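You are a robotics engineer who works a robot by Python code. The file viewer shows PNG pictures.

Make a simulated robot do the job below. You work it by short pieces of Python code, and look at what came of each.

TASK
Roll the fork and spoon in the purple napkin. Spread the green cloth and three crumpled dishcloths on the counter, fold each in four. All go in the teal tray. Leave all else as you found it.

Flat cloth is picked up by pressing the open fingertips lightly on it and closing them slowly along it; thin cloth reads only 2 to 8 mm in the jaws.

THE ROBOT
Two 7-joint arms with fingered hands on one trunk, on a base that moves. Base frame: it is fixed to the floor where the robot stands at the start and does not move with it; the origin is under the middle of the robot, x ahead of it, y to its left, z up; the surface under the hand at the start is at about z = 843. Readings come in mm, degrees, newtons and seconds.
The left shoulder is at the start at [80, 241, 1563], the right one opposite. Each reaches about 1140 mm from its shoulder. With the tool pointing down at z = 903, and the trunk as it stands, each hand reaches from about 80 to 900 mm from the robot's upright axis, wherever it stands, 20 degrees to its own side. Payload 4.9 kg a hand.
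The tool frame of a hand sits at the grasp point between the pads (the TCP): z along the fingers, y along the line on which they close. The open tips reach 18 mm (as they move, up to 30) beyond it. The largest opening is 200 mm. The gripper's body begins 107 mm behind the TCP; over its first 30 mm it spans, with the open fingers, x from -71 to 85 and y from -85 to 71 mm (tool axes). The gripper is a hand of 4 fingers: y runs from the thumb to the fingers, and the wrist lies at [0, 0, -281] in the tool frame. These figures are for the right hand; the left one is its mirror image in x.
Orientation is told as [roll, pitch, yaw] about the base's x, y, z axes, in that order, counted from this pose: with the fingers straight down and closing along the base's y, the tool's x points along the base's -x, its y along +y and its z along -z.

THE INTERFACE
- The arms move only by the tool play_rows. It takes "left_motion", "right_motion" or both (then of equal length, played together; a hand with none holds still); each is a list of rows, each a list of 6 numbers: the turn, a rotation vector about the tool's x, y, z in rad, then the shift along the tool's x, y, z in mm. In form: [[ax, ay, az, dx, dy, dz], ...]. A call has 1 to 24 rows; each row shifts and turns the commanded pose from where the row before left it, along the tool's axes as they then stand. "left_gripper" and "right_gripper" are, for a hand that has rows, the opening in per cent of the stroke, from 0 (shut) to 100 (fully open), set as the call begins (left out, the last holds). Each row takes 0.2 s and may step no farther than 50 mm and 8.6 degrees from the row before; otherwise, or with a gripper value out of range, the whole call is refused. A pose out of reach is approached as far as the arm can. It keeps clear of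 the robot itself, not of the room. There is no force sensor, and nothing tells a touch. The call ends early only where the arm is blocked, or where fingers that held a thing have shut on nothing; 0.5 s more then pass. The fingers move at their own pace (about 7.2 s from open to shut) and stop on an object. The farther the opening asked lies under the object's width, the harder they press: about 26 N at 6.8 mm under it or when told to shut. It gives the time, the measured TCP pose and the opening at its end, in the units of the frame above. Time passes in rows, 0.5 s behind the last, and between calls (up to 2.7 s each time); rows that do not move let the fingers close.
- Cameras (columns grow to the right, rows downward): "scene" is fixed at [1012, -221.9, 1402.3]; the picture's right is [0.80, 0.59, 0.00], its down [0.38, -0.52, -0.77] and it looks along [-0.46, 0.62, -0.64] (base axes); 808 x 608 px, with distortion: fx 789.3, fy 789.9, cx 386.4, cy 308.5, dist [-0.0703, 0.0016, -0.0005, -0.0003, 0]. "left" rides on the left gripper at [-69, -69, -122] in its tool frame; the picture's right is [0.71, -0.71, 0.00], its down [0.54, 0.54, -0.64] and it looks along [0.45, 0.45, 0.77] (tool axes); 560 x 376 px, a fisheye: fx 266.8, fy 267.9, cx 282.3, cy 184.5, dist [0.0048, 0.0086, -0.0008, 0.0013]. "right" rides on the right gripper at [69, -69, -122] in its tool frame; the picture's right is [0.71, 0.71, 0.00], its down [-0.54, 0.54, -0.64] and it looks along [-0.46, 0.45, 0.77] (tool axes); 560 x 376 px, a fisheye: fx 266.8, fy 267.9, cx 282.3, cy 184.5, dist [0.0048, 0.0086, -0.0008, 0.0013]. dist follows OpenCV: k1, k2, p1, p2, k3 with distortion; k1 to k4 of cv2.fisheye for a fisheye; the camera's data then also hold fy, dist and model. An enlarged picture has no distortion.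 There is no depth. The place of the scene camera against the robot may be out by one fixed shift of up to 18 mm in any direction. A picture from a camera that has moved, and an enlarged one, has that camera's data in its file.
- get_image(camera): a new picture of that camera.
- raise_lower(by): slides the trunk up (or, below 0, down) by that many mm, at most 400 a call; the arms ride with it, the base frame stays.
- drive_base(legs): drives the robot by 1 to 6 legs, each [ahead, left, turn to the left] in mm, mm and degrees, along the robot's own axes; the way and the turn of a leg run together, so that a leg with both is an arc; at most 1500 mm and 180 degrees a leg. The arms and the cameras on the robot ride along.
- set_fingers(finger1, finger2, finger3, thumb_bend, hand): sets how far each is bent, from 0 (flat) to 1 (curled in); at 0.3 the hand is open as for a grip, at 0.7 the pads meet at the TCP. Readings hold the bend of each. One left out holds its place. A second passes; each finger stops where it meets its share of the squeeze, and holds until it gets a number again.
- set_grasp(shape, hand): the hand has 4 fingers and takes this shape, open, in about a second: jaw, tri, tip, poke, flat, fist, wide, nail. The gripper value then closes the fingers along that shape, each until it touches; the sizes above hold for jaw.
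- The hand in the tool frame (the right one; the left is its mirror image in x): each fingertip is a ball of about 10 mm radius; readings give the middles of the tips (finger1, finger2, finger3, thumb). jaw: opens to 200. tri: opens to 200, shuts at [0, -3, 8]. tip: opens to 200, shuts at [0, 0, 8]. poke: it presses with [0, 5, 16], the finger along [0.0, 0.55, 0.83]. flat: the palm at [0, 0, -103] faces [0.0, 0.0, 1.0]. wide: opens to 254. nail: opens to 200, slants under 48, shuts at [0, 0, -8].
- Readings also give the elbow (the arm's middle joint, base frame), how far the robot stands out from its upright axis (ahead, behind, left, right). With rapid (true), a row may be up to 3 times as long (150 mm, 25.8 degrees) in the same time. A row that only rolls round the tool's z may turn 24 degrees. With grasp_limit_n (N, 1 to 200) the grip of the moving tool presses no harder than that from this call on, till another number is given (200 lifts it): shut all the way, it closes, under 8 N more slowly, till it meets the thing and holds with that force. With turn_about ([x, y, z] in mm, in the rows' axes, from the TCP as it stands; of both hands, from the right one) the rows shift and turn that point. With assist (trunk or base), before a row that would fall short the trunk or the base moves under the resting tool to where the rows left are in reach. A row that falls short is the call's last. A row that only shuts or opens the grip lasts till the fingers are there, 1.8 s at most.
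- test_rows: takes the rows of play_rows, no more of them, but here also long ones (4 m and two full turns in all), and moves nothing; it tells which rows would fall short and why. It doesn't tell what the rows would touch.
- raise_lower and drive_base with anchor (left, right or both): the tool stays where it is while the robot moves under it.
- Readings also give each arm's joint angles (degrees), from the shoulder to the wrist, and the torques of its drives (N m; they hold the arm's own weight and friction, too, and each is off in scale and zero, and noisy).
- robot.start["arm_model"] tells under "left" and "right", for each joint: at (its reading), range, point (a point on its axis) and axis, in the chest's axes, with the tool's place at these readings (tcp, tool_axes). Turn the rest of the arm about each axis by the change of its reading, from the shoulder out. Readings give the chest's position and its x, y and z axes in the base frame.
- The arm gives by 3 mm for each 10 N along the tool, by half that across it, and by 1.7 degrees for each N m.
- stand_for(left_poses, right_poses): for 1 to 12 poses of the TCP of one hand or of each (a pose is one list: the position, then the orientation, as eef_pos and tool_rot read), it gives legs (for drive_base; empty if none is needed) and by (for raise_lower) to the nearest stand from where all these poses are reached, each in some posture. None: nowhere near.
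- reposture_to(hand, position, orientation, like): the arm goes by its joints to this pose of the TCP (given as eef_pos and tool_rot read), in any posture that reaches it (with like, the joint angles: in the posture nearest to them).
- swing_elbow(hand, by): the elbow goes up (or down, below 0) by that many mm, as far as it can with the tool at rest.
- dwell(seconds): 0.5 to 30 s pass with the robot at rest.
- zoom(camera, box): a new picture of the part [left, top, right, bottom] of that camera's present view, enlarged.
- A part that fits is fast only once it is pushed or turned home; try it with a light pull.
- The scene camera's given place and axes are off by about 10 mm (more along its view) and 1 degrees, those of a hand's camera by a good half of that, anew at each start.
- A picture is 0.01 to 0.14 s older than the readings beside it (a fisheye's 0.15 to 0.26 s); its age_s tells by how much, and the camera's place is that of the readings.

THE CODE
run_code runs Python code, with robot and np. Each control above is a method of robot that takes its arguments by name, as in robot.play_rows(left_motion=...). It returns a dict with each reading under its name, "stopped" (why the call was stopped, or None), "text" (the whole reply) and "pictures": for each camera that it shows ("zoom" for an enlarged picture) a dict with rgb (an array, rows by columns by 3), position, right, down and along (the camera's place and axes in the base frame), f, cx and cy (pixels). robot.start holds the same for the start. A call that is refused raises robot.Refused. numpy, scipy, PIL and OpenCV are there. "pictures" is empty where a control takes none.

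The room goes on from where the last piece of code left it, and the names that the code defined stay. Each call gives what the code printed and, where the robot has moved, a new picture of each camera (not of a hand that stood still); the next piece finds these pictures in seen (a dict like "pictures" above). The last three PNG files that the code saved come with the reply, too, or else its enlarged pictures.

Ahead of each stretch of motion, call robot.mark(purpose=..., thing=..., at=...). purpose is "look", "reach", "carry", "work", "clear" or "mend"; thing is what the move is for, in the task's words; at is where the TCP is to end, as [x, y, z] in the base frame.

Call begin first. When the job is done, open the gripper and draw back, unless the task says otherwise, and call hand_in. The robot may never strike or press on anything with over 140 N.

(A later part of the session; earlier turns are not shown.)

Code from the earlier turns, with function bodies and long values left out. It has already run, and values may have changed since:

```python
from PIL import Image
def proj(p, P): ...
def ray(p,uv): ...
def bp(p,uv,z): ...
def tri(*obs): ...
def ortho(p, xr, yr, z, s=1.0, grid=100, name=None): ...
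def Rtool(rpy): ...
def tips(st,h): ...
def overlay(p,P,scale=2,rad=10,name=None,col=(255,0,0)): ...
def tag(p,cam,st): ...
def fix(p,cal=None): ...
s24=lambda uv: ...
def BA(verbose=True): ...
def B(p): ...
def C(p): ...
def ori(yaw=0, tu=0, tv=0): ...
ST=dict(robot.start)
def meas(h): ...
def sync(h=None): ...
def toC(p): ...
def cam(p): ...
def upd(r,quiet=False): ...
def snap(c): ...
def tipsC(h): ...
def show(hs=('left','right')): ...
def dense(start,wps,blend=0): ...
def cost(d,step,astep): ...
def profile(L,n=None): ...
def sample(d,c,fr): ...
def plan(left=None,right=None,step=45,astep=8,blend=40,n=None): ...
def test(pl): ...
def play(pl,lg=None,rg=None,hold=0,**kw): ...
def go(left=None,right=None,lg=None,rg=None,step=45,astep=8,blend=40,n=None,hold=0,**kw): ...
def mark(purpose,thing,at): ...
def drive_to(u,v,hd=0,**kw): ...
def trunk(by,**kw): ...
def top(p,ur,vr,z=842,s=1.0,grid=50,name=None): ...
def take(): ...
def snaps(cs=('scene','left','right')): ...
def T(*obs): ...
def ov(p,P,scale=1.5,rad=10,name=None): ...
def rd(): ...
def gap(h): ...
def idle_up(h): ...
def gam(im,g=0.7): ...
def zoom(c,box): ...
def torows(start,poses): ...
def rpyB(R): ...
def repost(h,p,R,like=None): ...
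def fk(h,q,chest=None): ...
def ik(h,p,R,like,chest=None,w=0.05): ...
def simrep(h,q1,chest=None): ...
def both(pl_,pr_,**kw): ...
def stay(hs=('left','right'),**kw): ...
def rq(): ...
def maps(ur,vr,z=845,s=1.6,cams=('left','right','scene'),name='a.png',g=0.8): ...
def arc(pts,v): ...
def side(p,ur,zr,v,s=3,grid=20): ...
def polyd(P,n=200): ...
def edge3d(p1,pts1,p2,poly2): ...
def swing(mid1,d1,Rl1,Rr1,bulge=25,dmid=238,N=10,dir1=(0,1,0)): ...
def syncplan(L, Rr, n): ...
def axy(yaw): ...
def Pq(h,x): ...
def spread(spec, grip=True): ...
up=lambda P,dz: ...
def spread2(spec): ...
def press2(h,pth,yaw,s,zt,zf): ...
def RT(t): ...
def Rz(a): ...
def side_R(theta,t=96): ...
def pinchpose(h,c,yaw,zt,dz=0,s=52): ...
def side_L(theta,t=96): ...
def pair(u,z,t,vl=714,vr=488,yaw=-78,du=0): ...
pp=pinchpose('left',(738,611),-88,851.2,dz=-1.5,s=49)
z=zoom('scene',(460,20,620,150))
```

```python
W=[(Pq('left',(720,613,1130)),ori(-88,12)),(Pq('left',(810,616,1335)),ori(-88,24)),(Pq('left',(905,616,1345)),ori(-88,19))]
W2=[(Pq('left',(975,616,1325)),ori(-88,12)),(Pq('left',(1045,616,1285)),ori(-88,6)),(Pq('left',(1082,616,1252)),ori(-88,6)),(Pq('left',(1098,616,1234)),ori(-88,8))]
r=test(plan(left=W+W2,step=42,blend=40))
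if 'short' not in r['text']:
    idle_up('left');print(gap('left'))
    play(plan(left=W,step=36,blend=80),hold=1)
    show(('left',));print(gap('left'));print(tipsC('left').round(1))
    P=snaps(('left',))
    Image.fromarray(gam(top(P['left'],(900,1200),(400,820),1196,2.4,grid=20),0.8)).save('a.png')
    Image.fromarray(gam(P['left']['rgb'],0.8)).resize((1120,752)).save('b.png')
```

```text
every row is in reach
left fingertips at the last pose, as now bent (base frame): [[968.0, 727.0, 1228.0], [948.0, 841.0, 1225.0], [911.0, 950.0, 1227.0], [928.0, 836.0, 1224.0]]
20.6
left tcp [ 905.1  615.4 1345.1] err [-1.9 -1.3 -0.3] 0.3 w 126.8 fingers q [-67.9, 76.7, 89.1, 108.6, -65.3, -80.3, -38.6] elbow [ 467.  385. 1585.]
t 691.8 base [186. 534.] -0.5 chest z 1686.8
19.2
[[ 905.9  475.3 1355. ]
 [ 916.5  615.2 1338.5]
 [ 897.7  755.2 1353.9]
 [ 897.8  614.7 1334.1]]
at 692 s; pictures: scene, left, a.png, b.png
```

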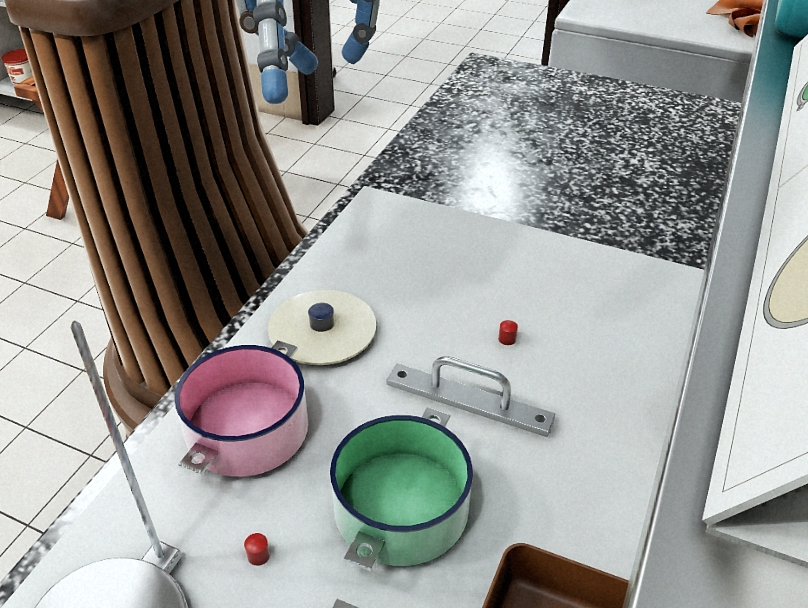

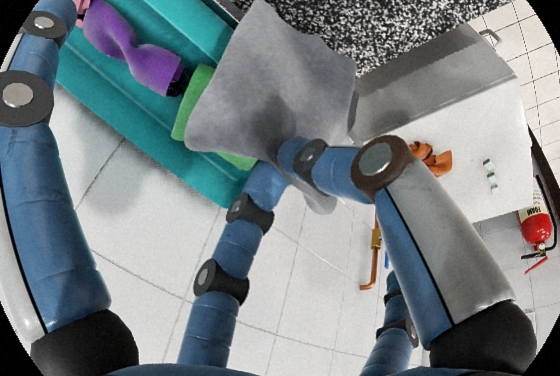

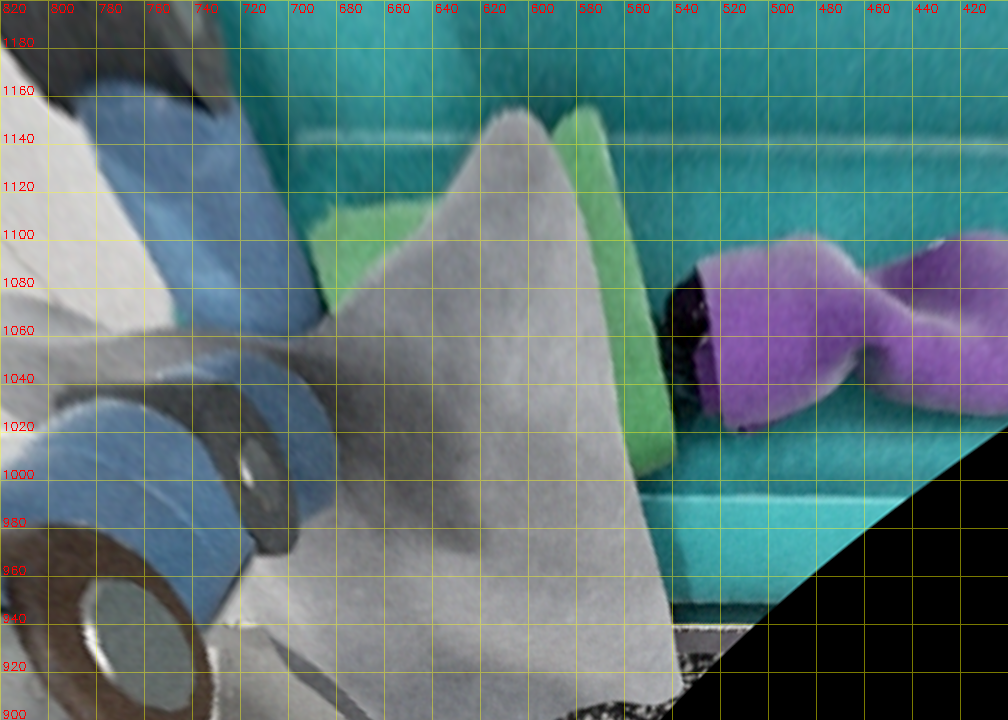

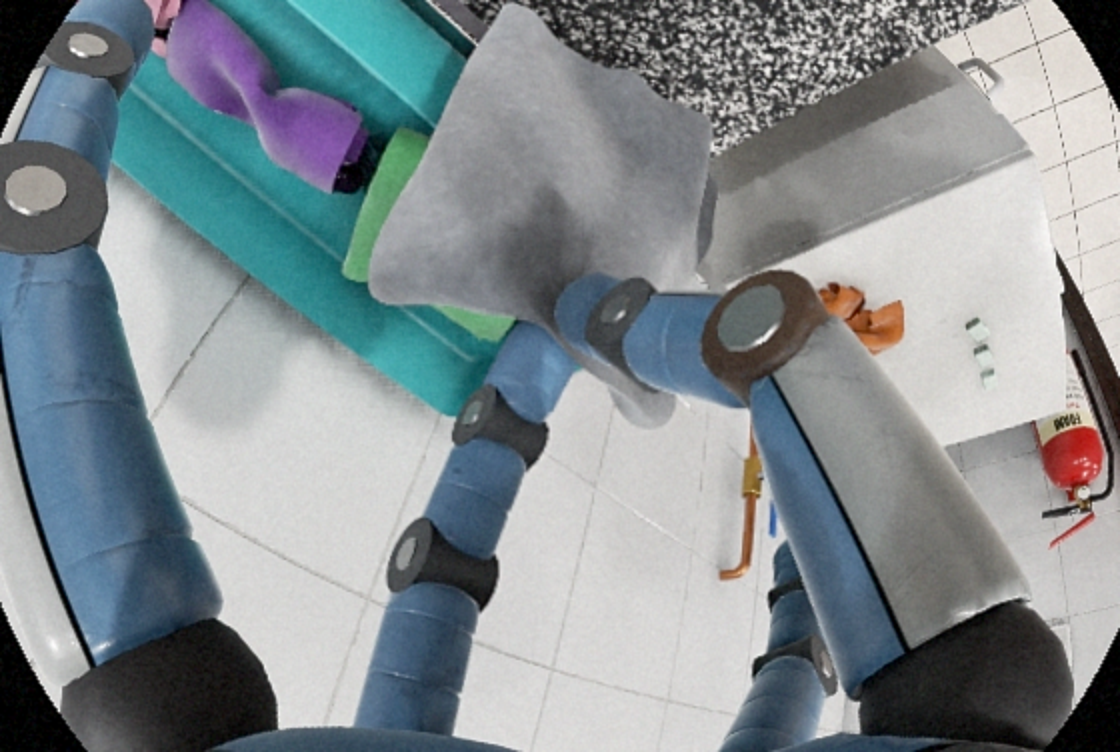

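```python
W2=[(Pq('left',(950,618,1325)),ori(-86,13)),(Pq('left',(1030,618,1285)),ori(-84,4)),(Pq('left',(1075,618,1256)),ori(-84,4)),(Pq('left',(1097,618,1238)),ori(-84,7))]
pl=plan(left=W2,step=17,blend=30)
r=test(pl)
if 'short' not in r['text']:
    play(pl,hold=1)
    show(('left',));print(gap('left'));print(tipsC('left').round(1),ST['left_bend'])
    P=snaps(('left',))
    Image.fromarray(gam(top(P['left'],(940,1180),(500,740),1212,3,grid=20),0.8)).save('a.png')
    Image.fromarray(gam(P['left']['rgb'],0.8)).resize((1120,752)).save('b.png')
```

```text
every row is in reach
left fingertips at the last pose, as now bent (base frame): [[980.0, 707.0, 1250.0], [946.0, 843.0, 1229.0], [892.0, 973.0, 1247.0], [928.0, 837.0, 1229.0]]
left tcp [1096.7  617.8 1238.5] err [-2.3 -0.9  0.1] 0.1 w 126.8 fingers q [-33.7, 75.8, 86.3, 46.8, -75.3, -76.1, -7.7] elbow [ 650.  566. 1580.]
t 698.1 base [186. 534.] -0.5 chest z 1687.1
20.9
[[1109.4  478.4 1249.7]
 [1106.4  618.2 1229.7]
 [1081.4  756.9 1247. ]
 [1085.6  616.3 1229.3]] [0.0, 0.7, 0.02, 0.69]
at 698 s; pictures: scene, left, a.png, b.png
```

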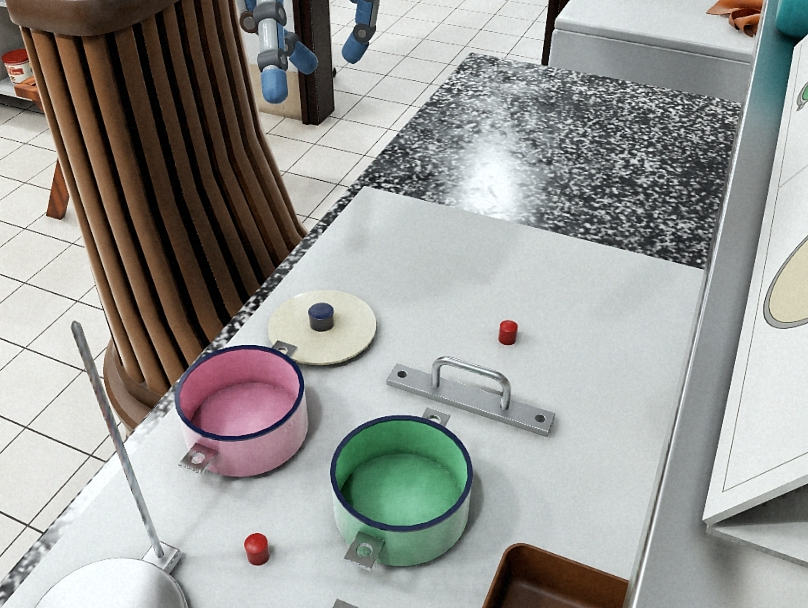

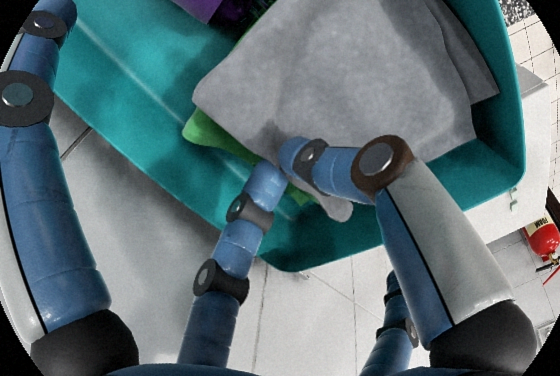

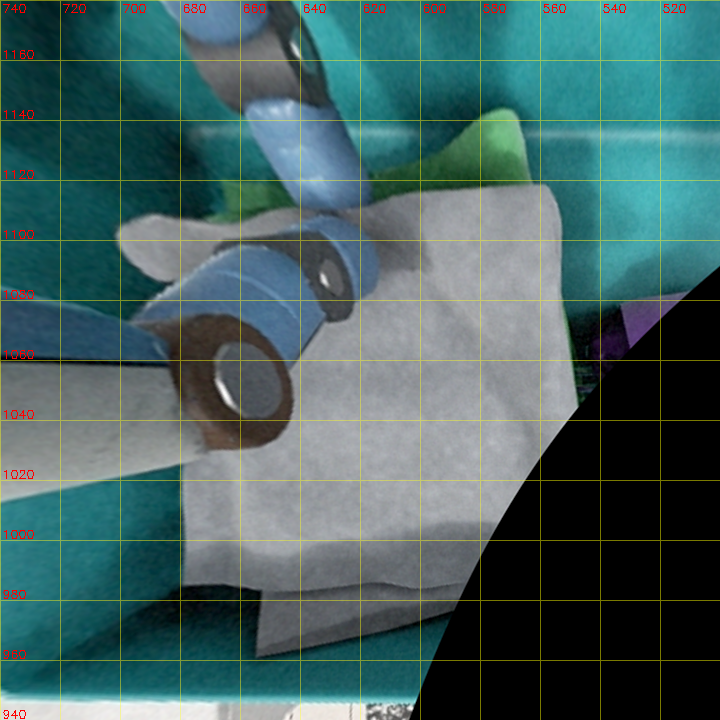

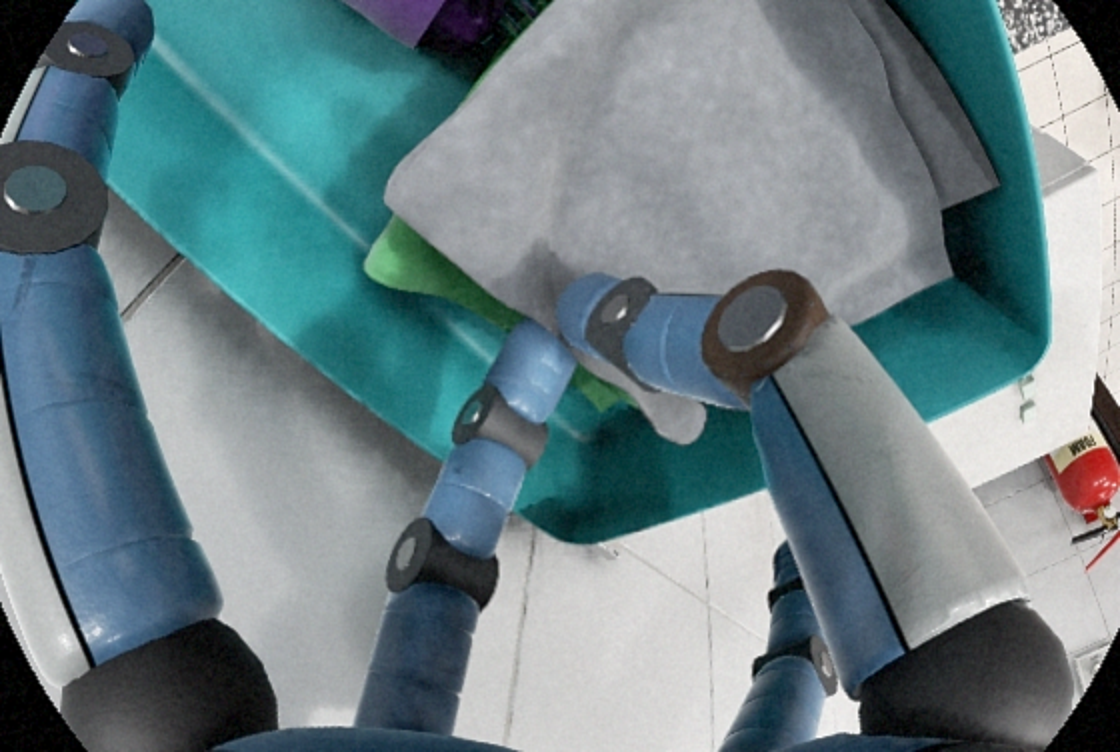

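```python
go(left=[(Pq('left',(1108,618,1236)),ori(-84,15))],step=8,astep=4)
mark('clear','grey dishcloth',(1060,600,1340))
upd(robot.set_fingers(finger2=0.655,thumb_bend=0.6,hand='left'));print(tipsC('left').round(1))
go(left=[(Pq('left',(1106,618,1275)),ori(-84,15)),(Pq('left',(1075,590,1345)),ori(-86,10))],step=22,blend=20,hold=1)
P=snaps(('left',))
Image.fromarray(gam(top(P['left'],(940,1180),(480,740),1212,3,grid=20),0.8)).save('a.png')
Image.fromarray(gam(P['left']['rgb'],0.8)).resize((1120,752)).save('b.png')
```

```text
[[1118.5  478.3 1249.6]
 [1128.5  619.1 1229.4]
 [1091.4  756.9 1243.1]
 [1079.9  615.4 1221.2]]
at 702 s; pictures: scene, left, a.png, b.png
```

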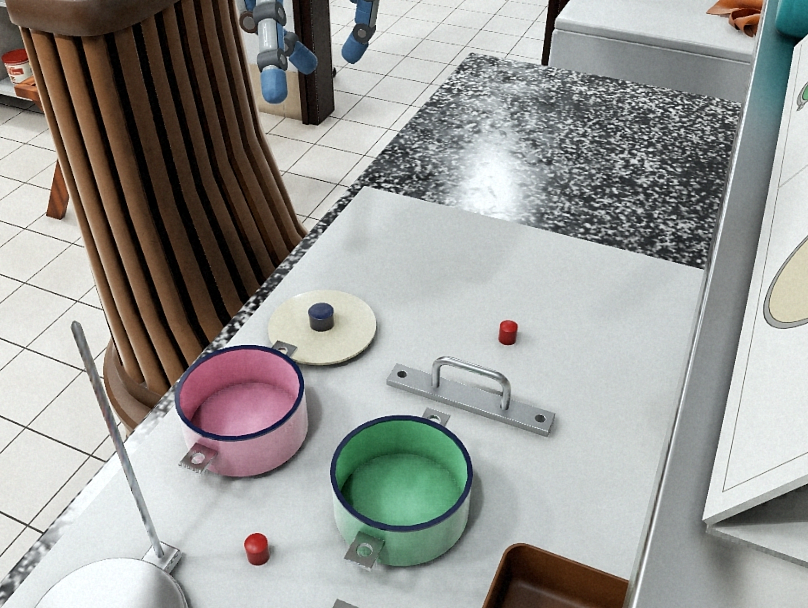

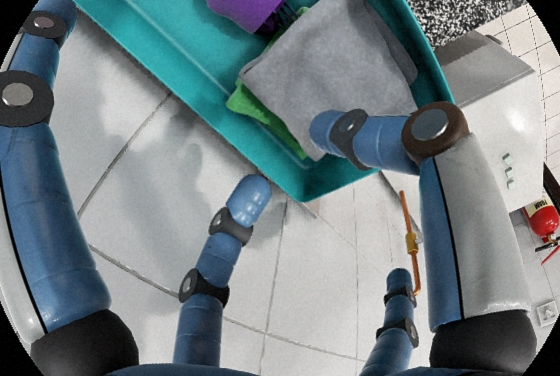

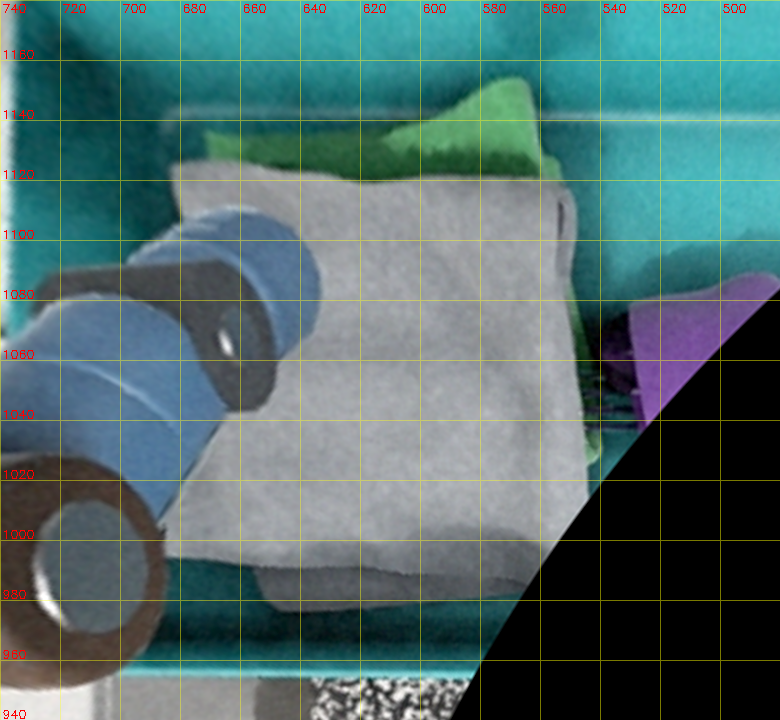

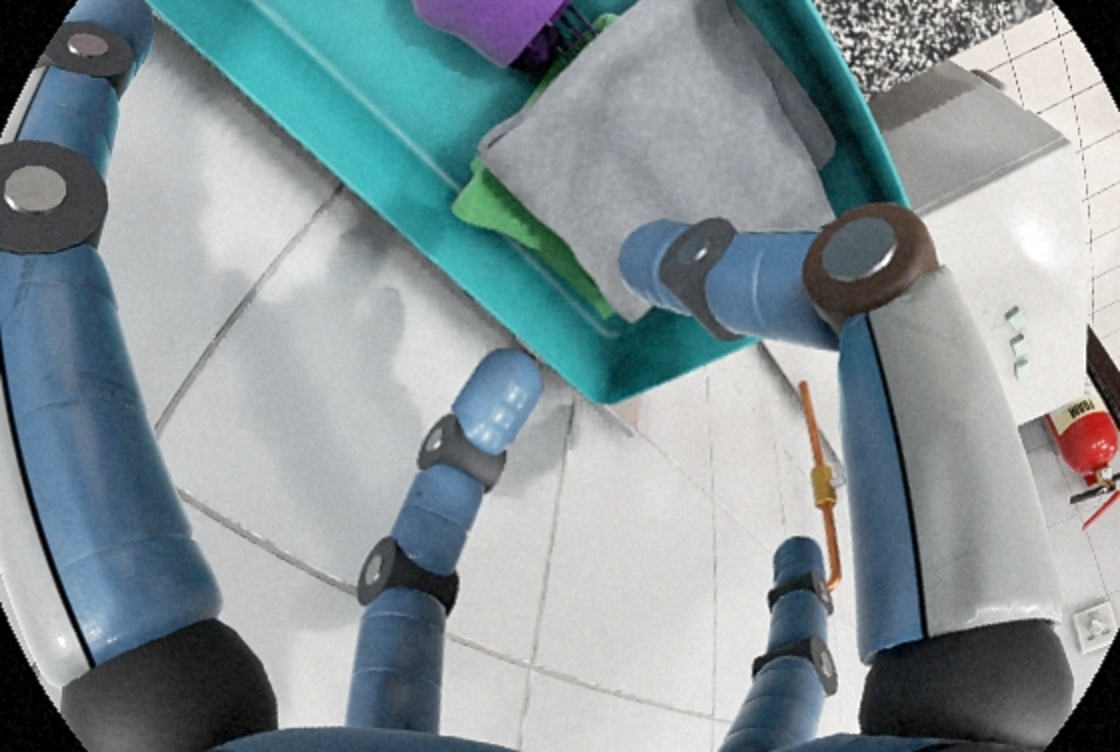

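```python
W=[(Pq('left',(930,680,1370)),ori(-88,18)),(Pq('left',(850,900,1300)),ori(-90,18)),(Pq('left',(870,1110,1190)),ori(-90,6))]
Wr=[(Pq('right',(640,290,1245)),ori(-78,26))]
pl=plan(left=W,right=Wr,step=44,blend=120)
r=test(pl)
if 'short' not in r['text']:
    mark('reach','orange dishcloth',(895,1148,868))
    play(pl,lg=18)
    trunk(-170)
    show()
    P=snaps(('left',))
    Image.fromarray(gam(top(P['left'],(760,1140),(980,1340),856,2.4,grid=20),0.8)).save('a.png')
    Image.fromarray(gam(P['left']['rgb'],0.8)).resize((1120,752)).save('b.png')
```

```text
right hand would fall short: row 14, 15 (row 14: joint 4 at its end (1 is at the shoulder); short by 14.0 mm and 1.0 degrees; the last pose is in reach with the trunk moved by 50.0 mm; with assist the robot looks for a place from which the rows are in reach)
left fingertips at the last pose, as now bent (base frame): [[639.0, 1135.0, 1200.0], [632.0, 1277.0, 1185.0], [579.0, 1408.0, 1200.0], [578.0, 1265.0, 1179.0]]
right fingertips at the last pose, as now bent (base frame): [[500.0, 553.0, 1244.0], [586.0, 431.0, 1249.0], [616.0, 287.0, 1271.0], [547.0, 412.0, 1229.0]]
at 702 s; pictures: scene
```

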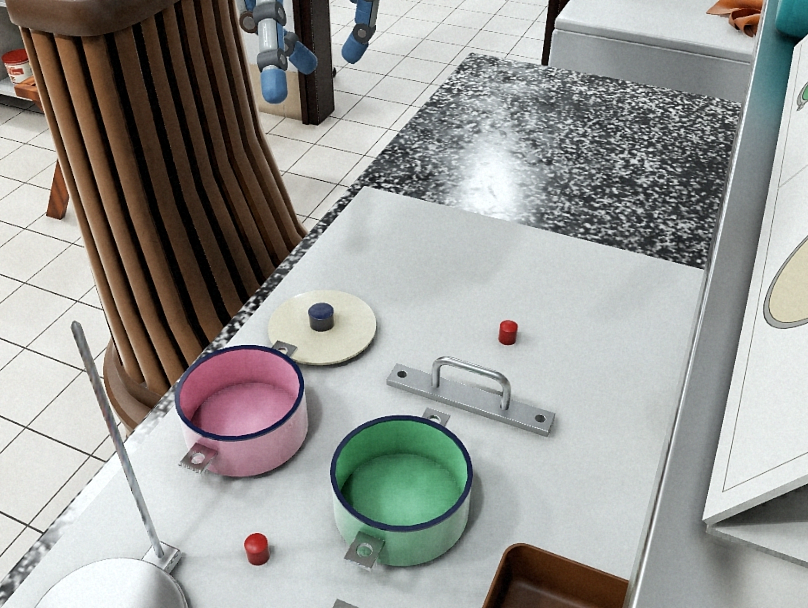

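```python
Wr=[(Pq('right',(680,300,1190)),ori(-78,24))]
pl=plan(left=W,right=Wr,step=44,blend=120)
r=test(pl)
if 'short' not in r['text']:
    mark('reach','orange dishcloth',(895,1148,868))
    play(pl,lg=18)
    trunk(-170)
    show()
    P=snaps(('left',))
    Image.fromarray(gam(top(P['left'],(760,1140),(980,1340),856,2.4,grid=20),0.8)).save('a.png')
    Image.fromarray(gam(P['left']['rgb'],0.8)).resize((1120,752)).save('b.png')
```

```text
every row is in reach
left fingertips at the last pose, as now bent (base frame): [[639.0, 1135.0, 1200.0], [632.0, 1277.0, 1185.0], [579.0, 1408.0, 1200.0], [578.0, 1265.0, 1179.0]]
right fingertips at the last pose, as now bent (base frame): [[536.0, 571.0, 1191.0], [623.0, 450.0, 1193.0], [654.0, 305.0, 1215.0], [584.0, 431.0, 1174.0]]
left tcp [ 870.4 1110.4 1021. ] err [0. 0. 0.] 0.0 w 36.2 tip q [-11.8, 66.9, 90.9, 83.7, -61.2, -84.8, -73.3] elbow [ 677.  730. 1342.]
right tcp [ 680.8  300.  1021.9] err [0. 0. 0.] 0.0 w 28.2 tip q [77.0, 62.0, -122.0, 138.9, 26.1, -83.9, 57.3] elbow [ 385.  -75. 1289.]
t 709.5 base [186. 534.] -0.5 chest z 1518.3
at 709 s; pictures: scene, right, left, a.png, b.png
```

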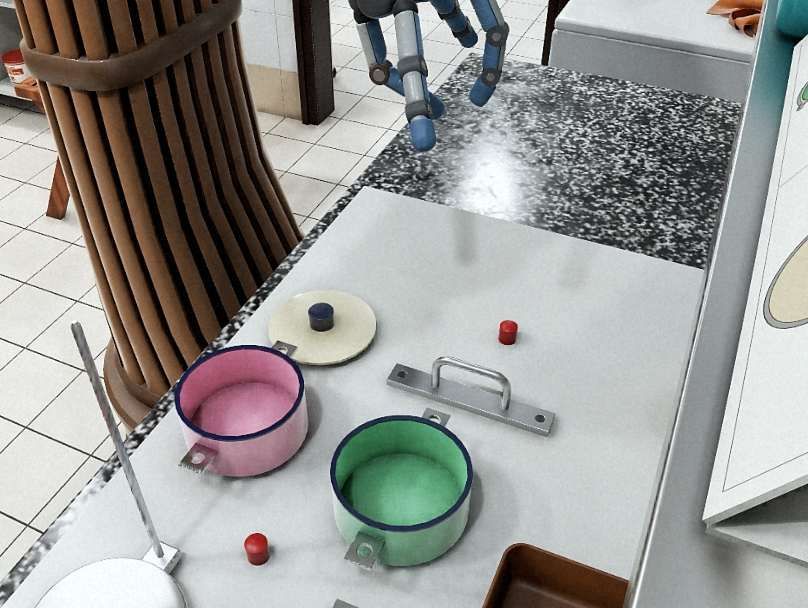

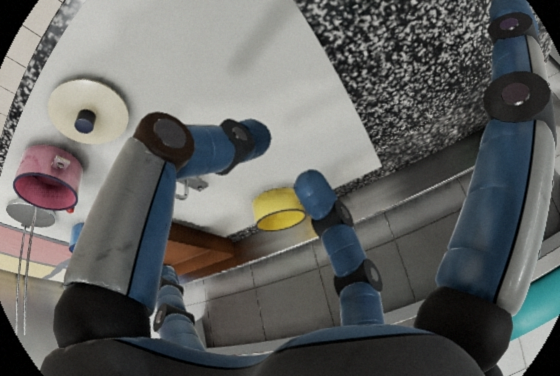

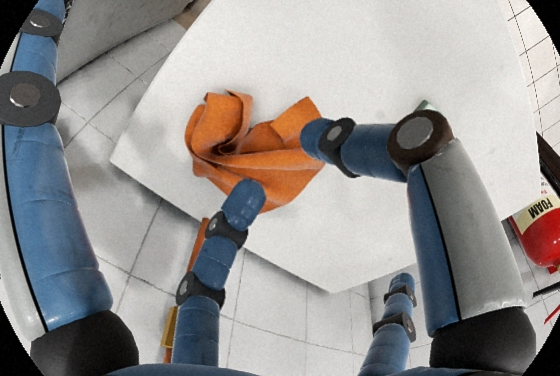

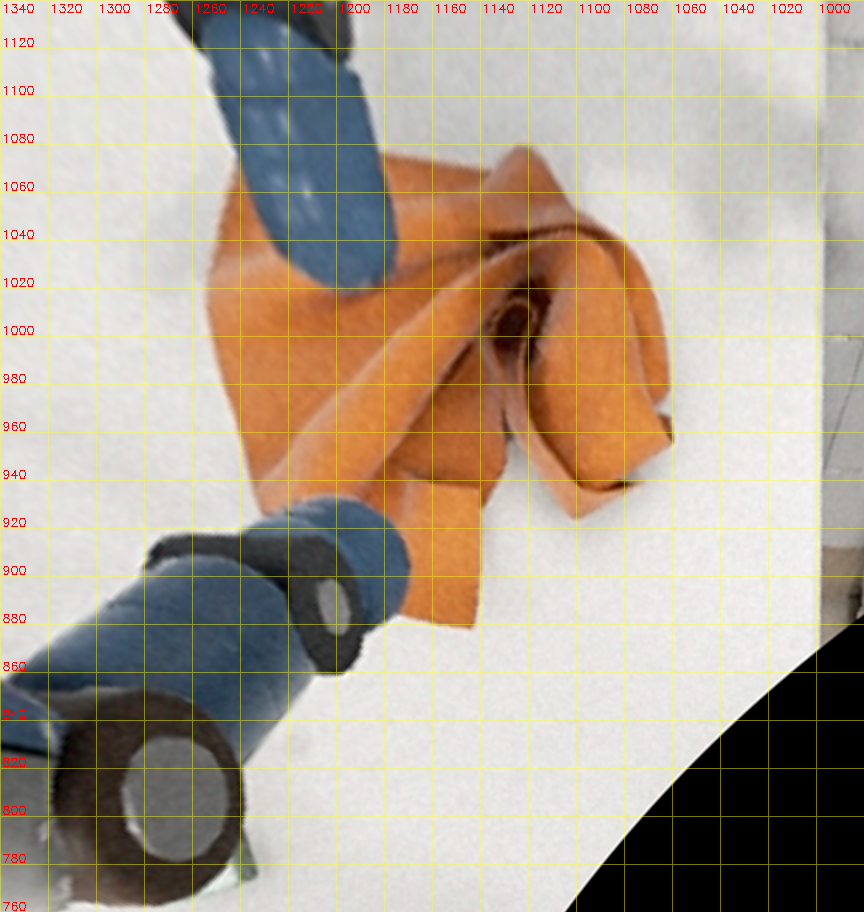

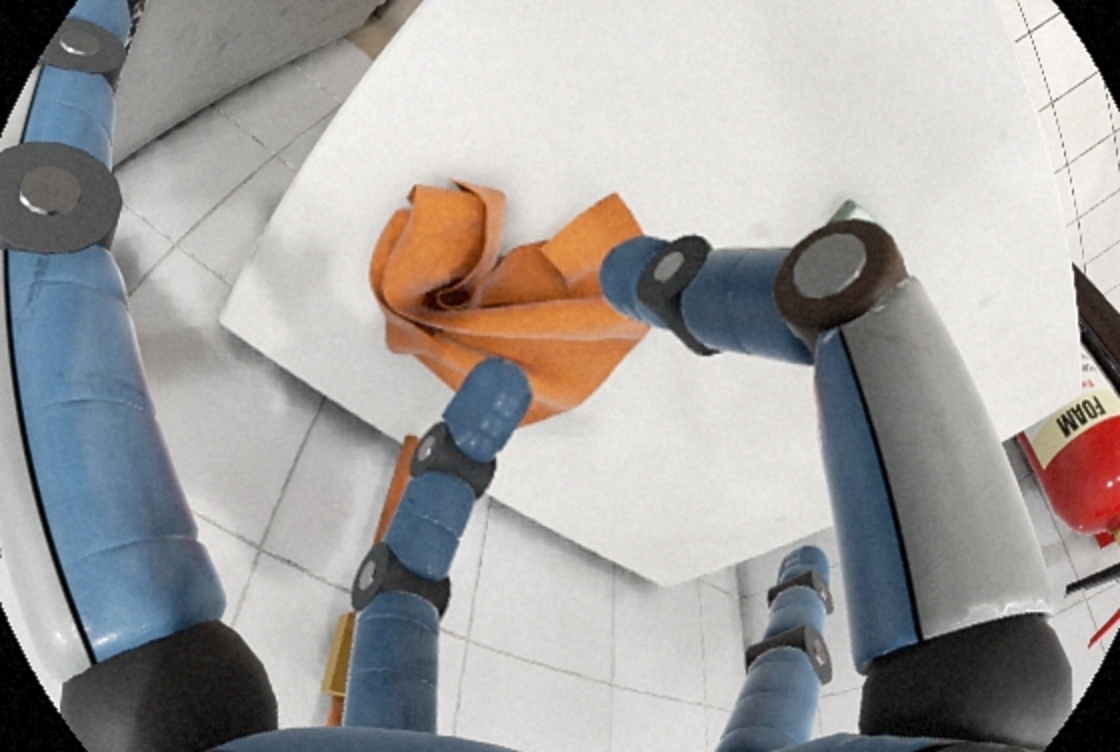

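```python
z=zoom('left',(235,80,335,180));Image.fromarray(gam(z['rgb'],0.9)).resize((900,900)).save('a.png');ZA=z
print(cam(z)['position'].round())
z2=zoom('left',(380,70,470,160));Image.fromarray(gam(z2['rgb'],0.9)).save('b.png')
print(z['rgb'].shape)
```

```text
[ 794. 1046. 1128.]
(560, 560, 3)
at 709 s; pictures: a.png, b.png
```

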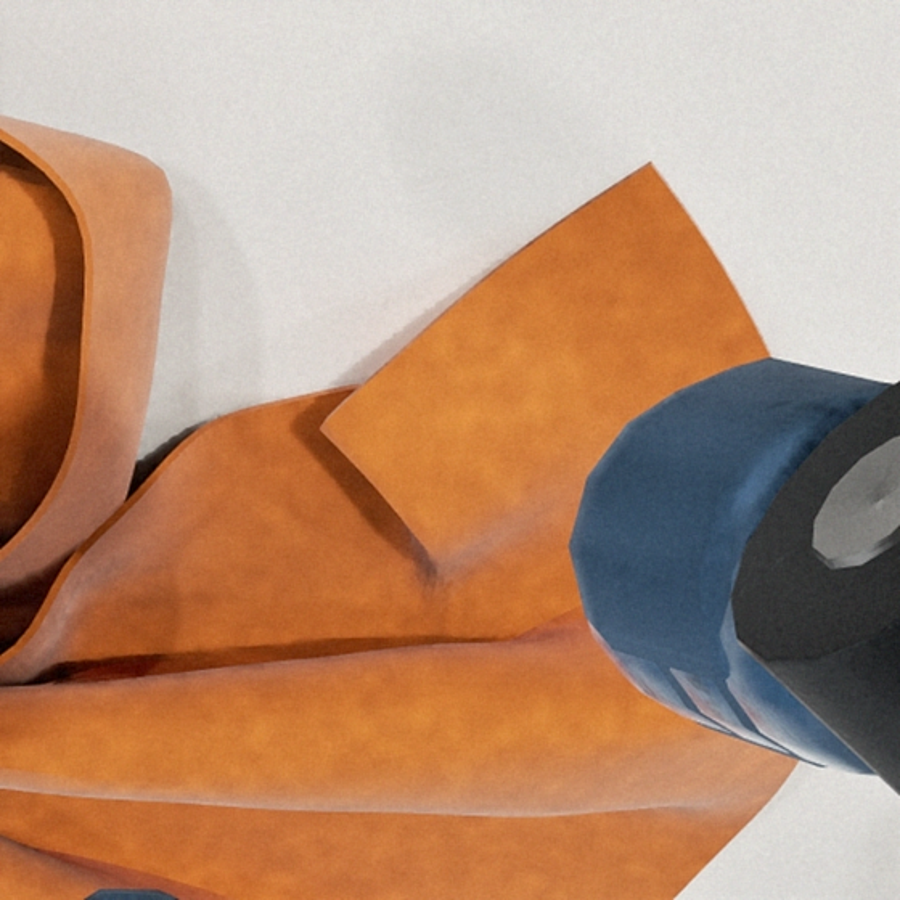

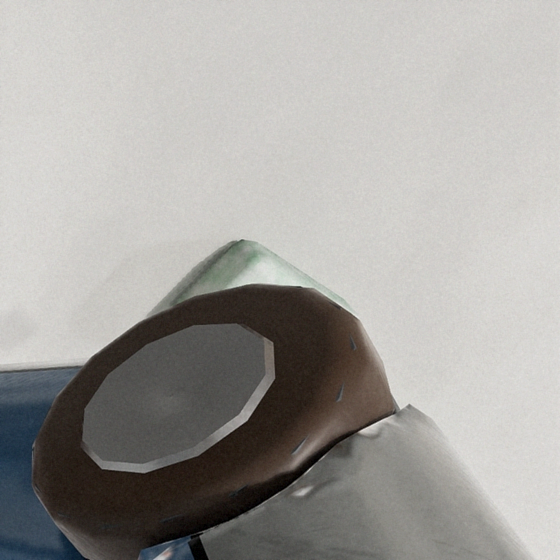

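```python
pp=pinchpose('left',(910,1166),-62,859.5,s=50)
pl=plan(left=[up(pp,70),up(pp,28)],step=28,blend=30)
r=test(plan(left=[up(pp,70),pp],step=28))
if 'short' not in r['text']:
    play(pl,lg=15,hold=1)
    print(tipsC('left').round(1));show(('left',))
    P=snaps(('left',))
    Image.fromarray(gam(top(P['left'],(760,1000),(1080,1340),853,3,grid=20),0.9)).save('a.png')
    ZB=zoom('left',(250,40,400,190));Image.fromarray(ZB['rgb']).save('b.png')
```

```text
every row is in reach
left fingertips at the last pose, as now bent (base frame): [[733.0, 1225.0, 881.0], [659.0, 1353.0, 860.0], [543.0, 1446.0, 880.0], [617.0, 1317.0, 859.0]]
[[ 981.8 1037.7  908.6]
 [ 934.3 1176.5  888.9]
 [ 845.4 1292.9  905.6]
 [ 890.5 1153.9  888.5]]
left tcp [ 912.8 1165.4  895.6] err [ 0.8 -1.3 -0.3] 0.3 w 30.0 tip q [7.0, 63.4, 89.5, 46.6, -69.1, -72.1, -28.6] elbow [ 658.  863. 1318.]
t 712.0 base [186. 534.] -0.5 chest z 1517.5
at 712 s; pictures: scene, left, a.png, b.png
```

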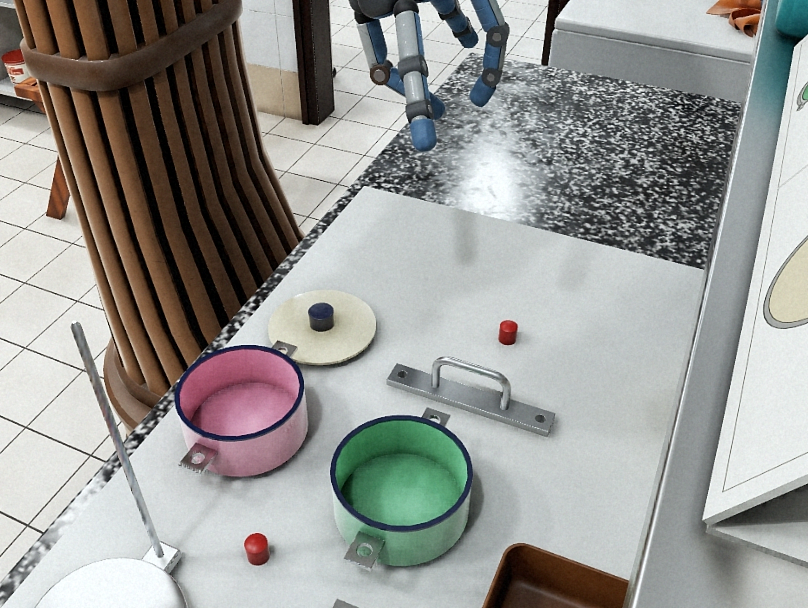

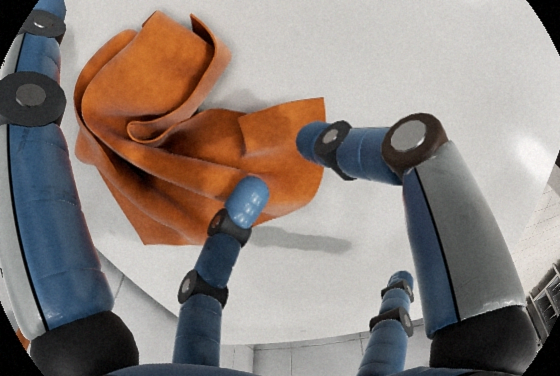

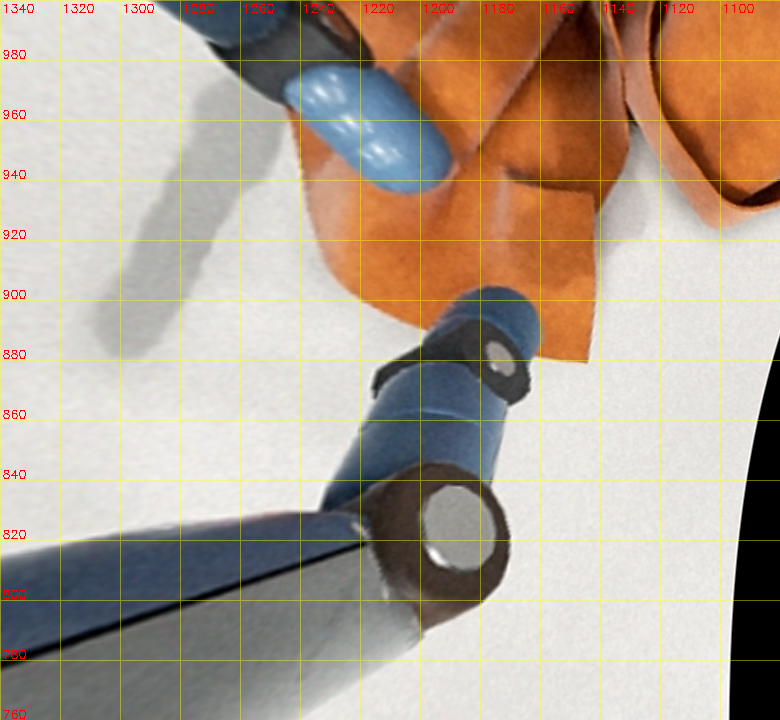

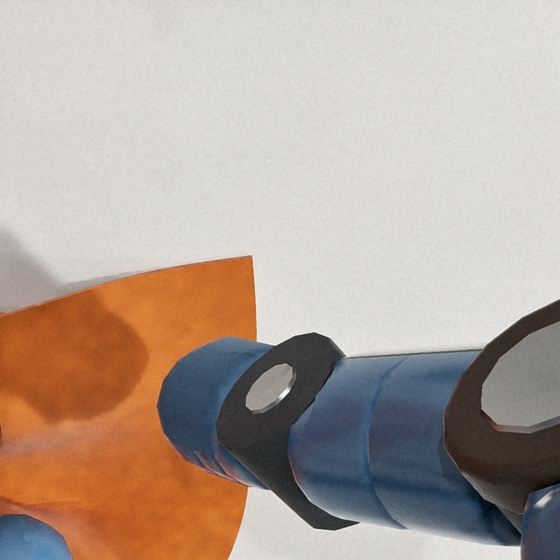

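```python
print(T((ZA,(651*560/900,162*560/900)),(ZB,(252,256))))
pp=pinchpose('left',(908,1167),-62,859.2,s=50)
go(left=[pp],step=10,hold=1)
print(tipsC('left').round(1));show(('left',))
stay(('left',),lg=0,grasp_limit_n=12)
print(gap('left'));print(tipsC('left').round(1))
z=zoom('left',(180,60,380,230));Image.fromarray(z['rgb']).save('a.png')
```

```text
(array([ 878.6, 1144.7,  853.8]), array([0.1, 0.1]))
[[ 979.8 1039.   882.5]
 [ 932.4 1177.9  863.1]
 [ 843.4 1294.2  880.1]
 [ 889.8 1155.1  861.6]]
left tcp [ 910.8 1166.7  869.8] err [ 0.8 -1.   2.2] 0.3 w 29.0 tip q [9.6, 61.7, 88.5, 41.4, -68.8, -69.8, -26.2] elbow [ 649.  879. 1307.]
t 713.5 base [186. 534.] -0.5 chest z 1517.6
13.8
[[ 973.1 1052.2  873.7]
 [ 916.6 1169.4  860.9]
 [ 851.4 1281.5  871.1]
 [ 904.4 1163.1  860.9]]
at 716 s; pictures: scene, left, a.png
```

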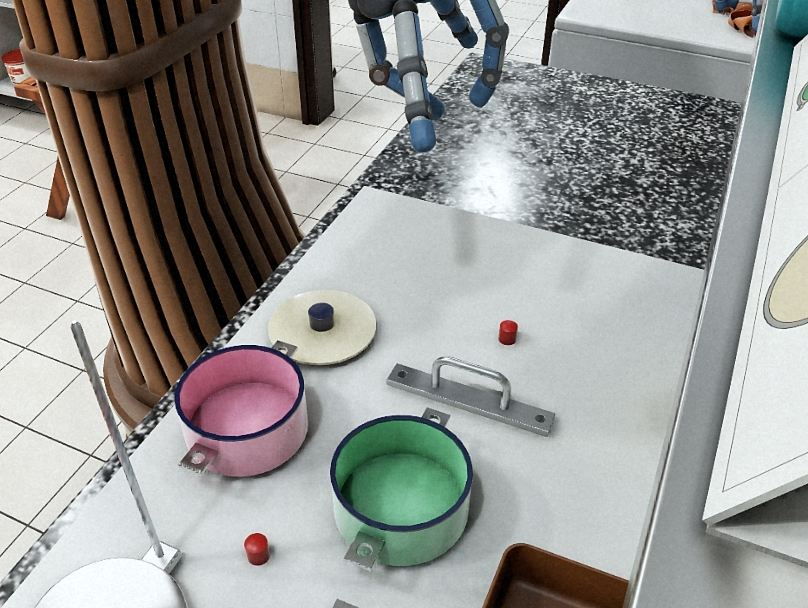

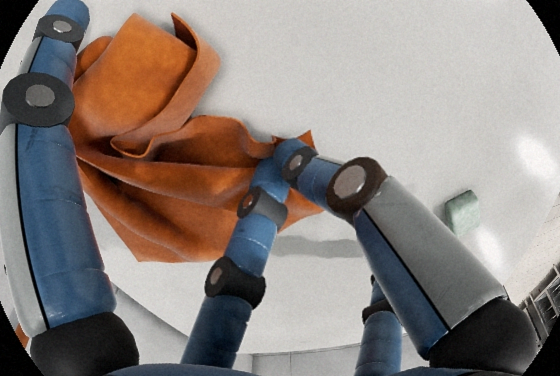

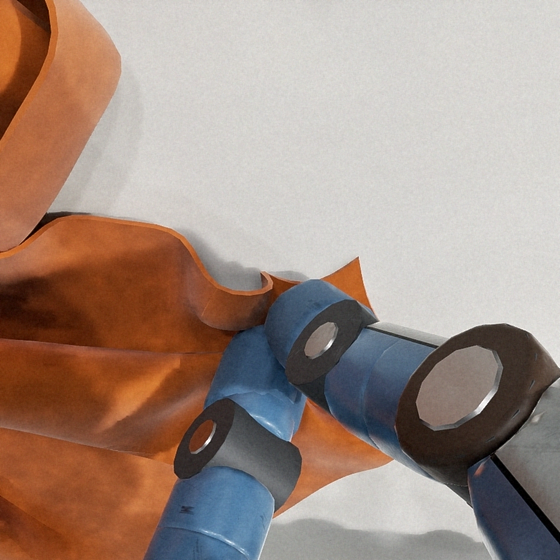

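```python
mark('mend','orange dishcloth',pp[0])
go(left=[up(pp,14)],step=7)
print(gap('left'))
z=zoom('left',(180,60,380,230));Image.fromarray(z['rgb']).save('a.png')
P=snaps(('left',))
Image.fromarray(gam(top(P['left'],(840,1000),(1100,1260),856,4,grid=20),0.9)).save('b.png')
```

```text
13.8
at 717 s; pictures: scene, left, a.png, b.png
```

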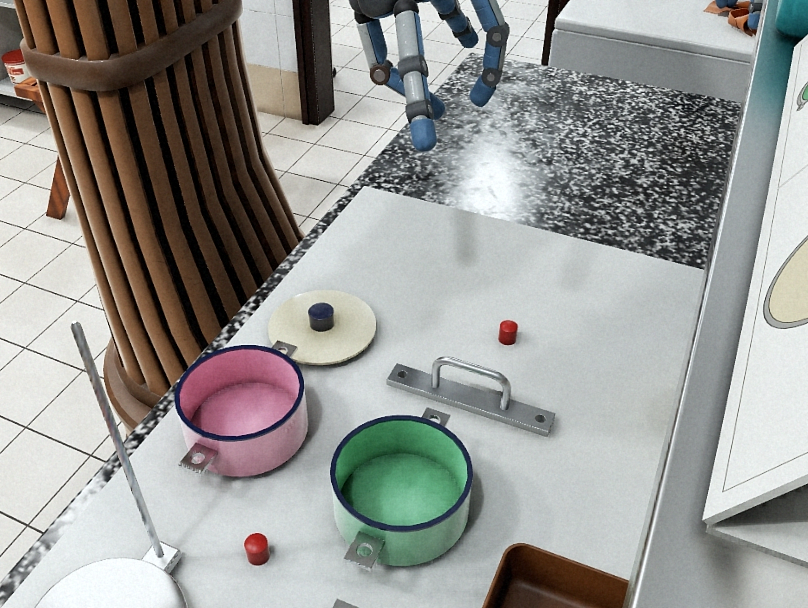

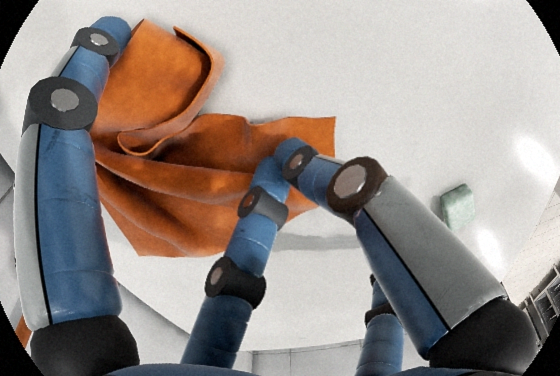

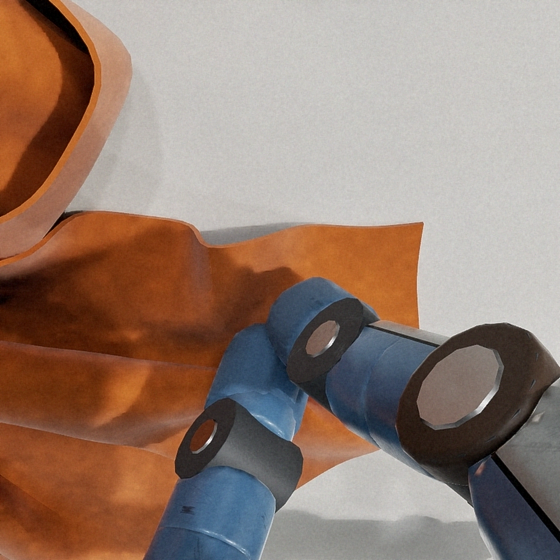

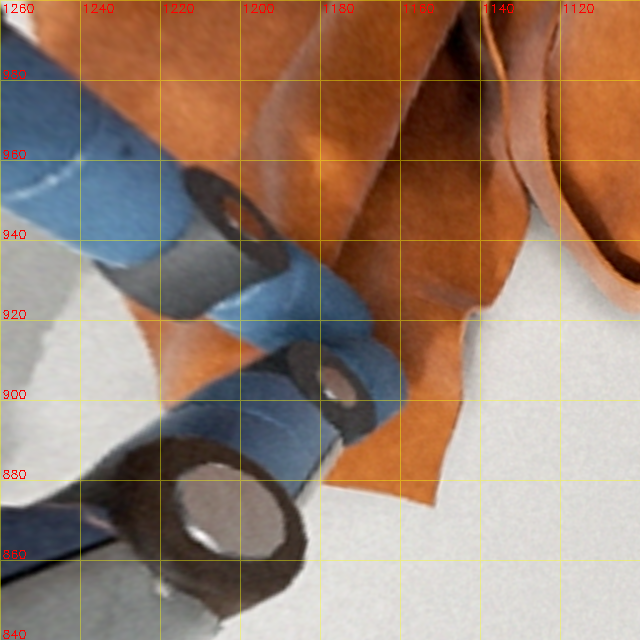

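```python
print([bp(cam(P['left']),uv,868) for uv in[(441,200),(462,185),(472,222),(452,230)]])
pp=pinchpose('left',(908.5,1173.5),-63,859.8,s=58)
go(left=[up(pp,18)],lg=19,step=5,hold=2)
go(left=[pp],step=9,hold=1)
print(tipsC('left').round(1));show(('left',))
z=zoom('left',(180,60,380,230));Image.fromarray(z['rgb']).save('b.png')
stay(('left',),lg=0,grasp_limit_n=12)
print(gap('left'));print(tipsC('left').round(1))
z=zoom('left',(180,60,380,230));Image.fromarray(z['rgb']).save('a.png')
```

```text
[array([ 805.8, 1229.9,  868. ]), array([ 789. , 1219.8,  868. ]), array([ 767.9, 1270. ,  868. ]), array([ 788.2, 1273. ,  868. ])]
[[ 978.3 1044.4  883.9]
 [ 935.4 1186.1  861.9]
 [ 843.7 1303.5  881.9]
 [ 886.2 1160.9  862.2]]
left tcp [ 911.1 1173.7  869.8] err [ 0.7 -0.5  1.6] 0.4 w 37.8 tip q [11.4, 62.4, 89.2, 39.0, -70.9, -69.2, -26.3] elbow [ 647.  891. 1311.]
t 721.5 base [186. 534.] -0.5 chest z 1517.8
18.5
[[ 973.3 1054.1  874.3]
 [ 920.5 1178.4  861.5]
 [ 849.9 1294.   874.4]
 [ 904.3 1169.5  861.8]]
at 724 s; pictures: scene, left, b.png, a.png
```

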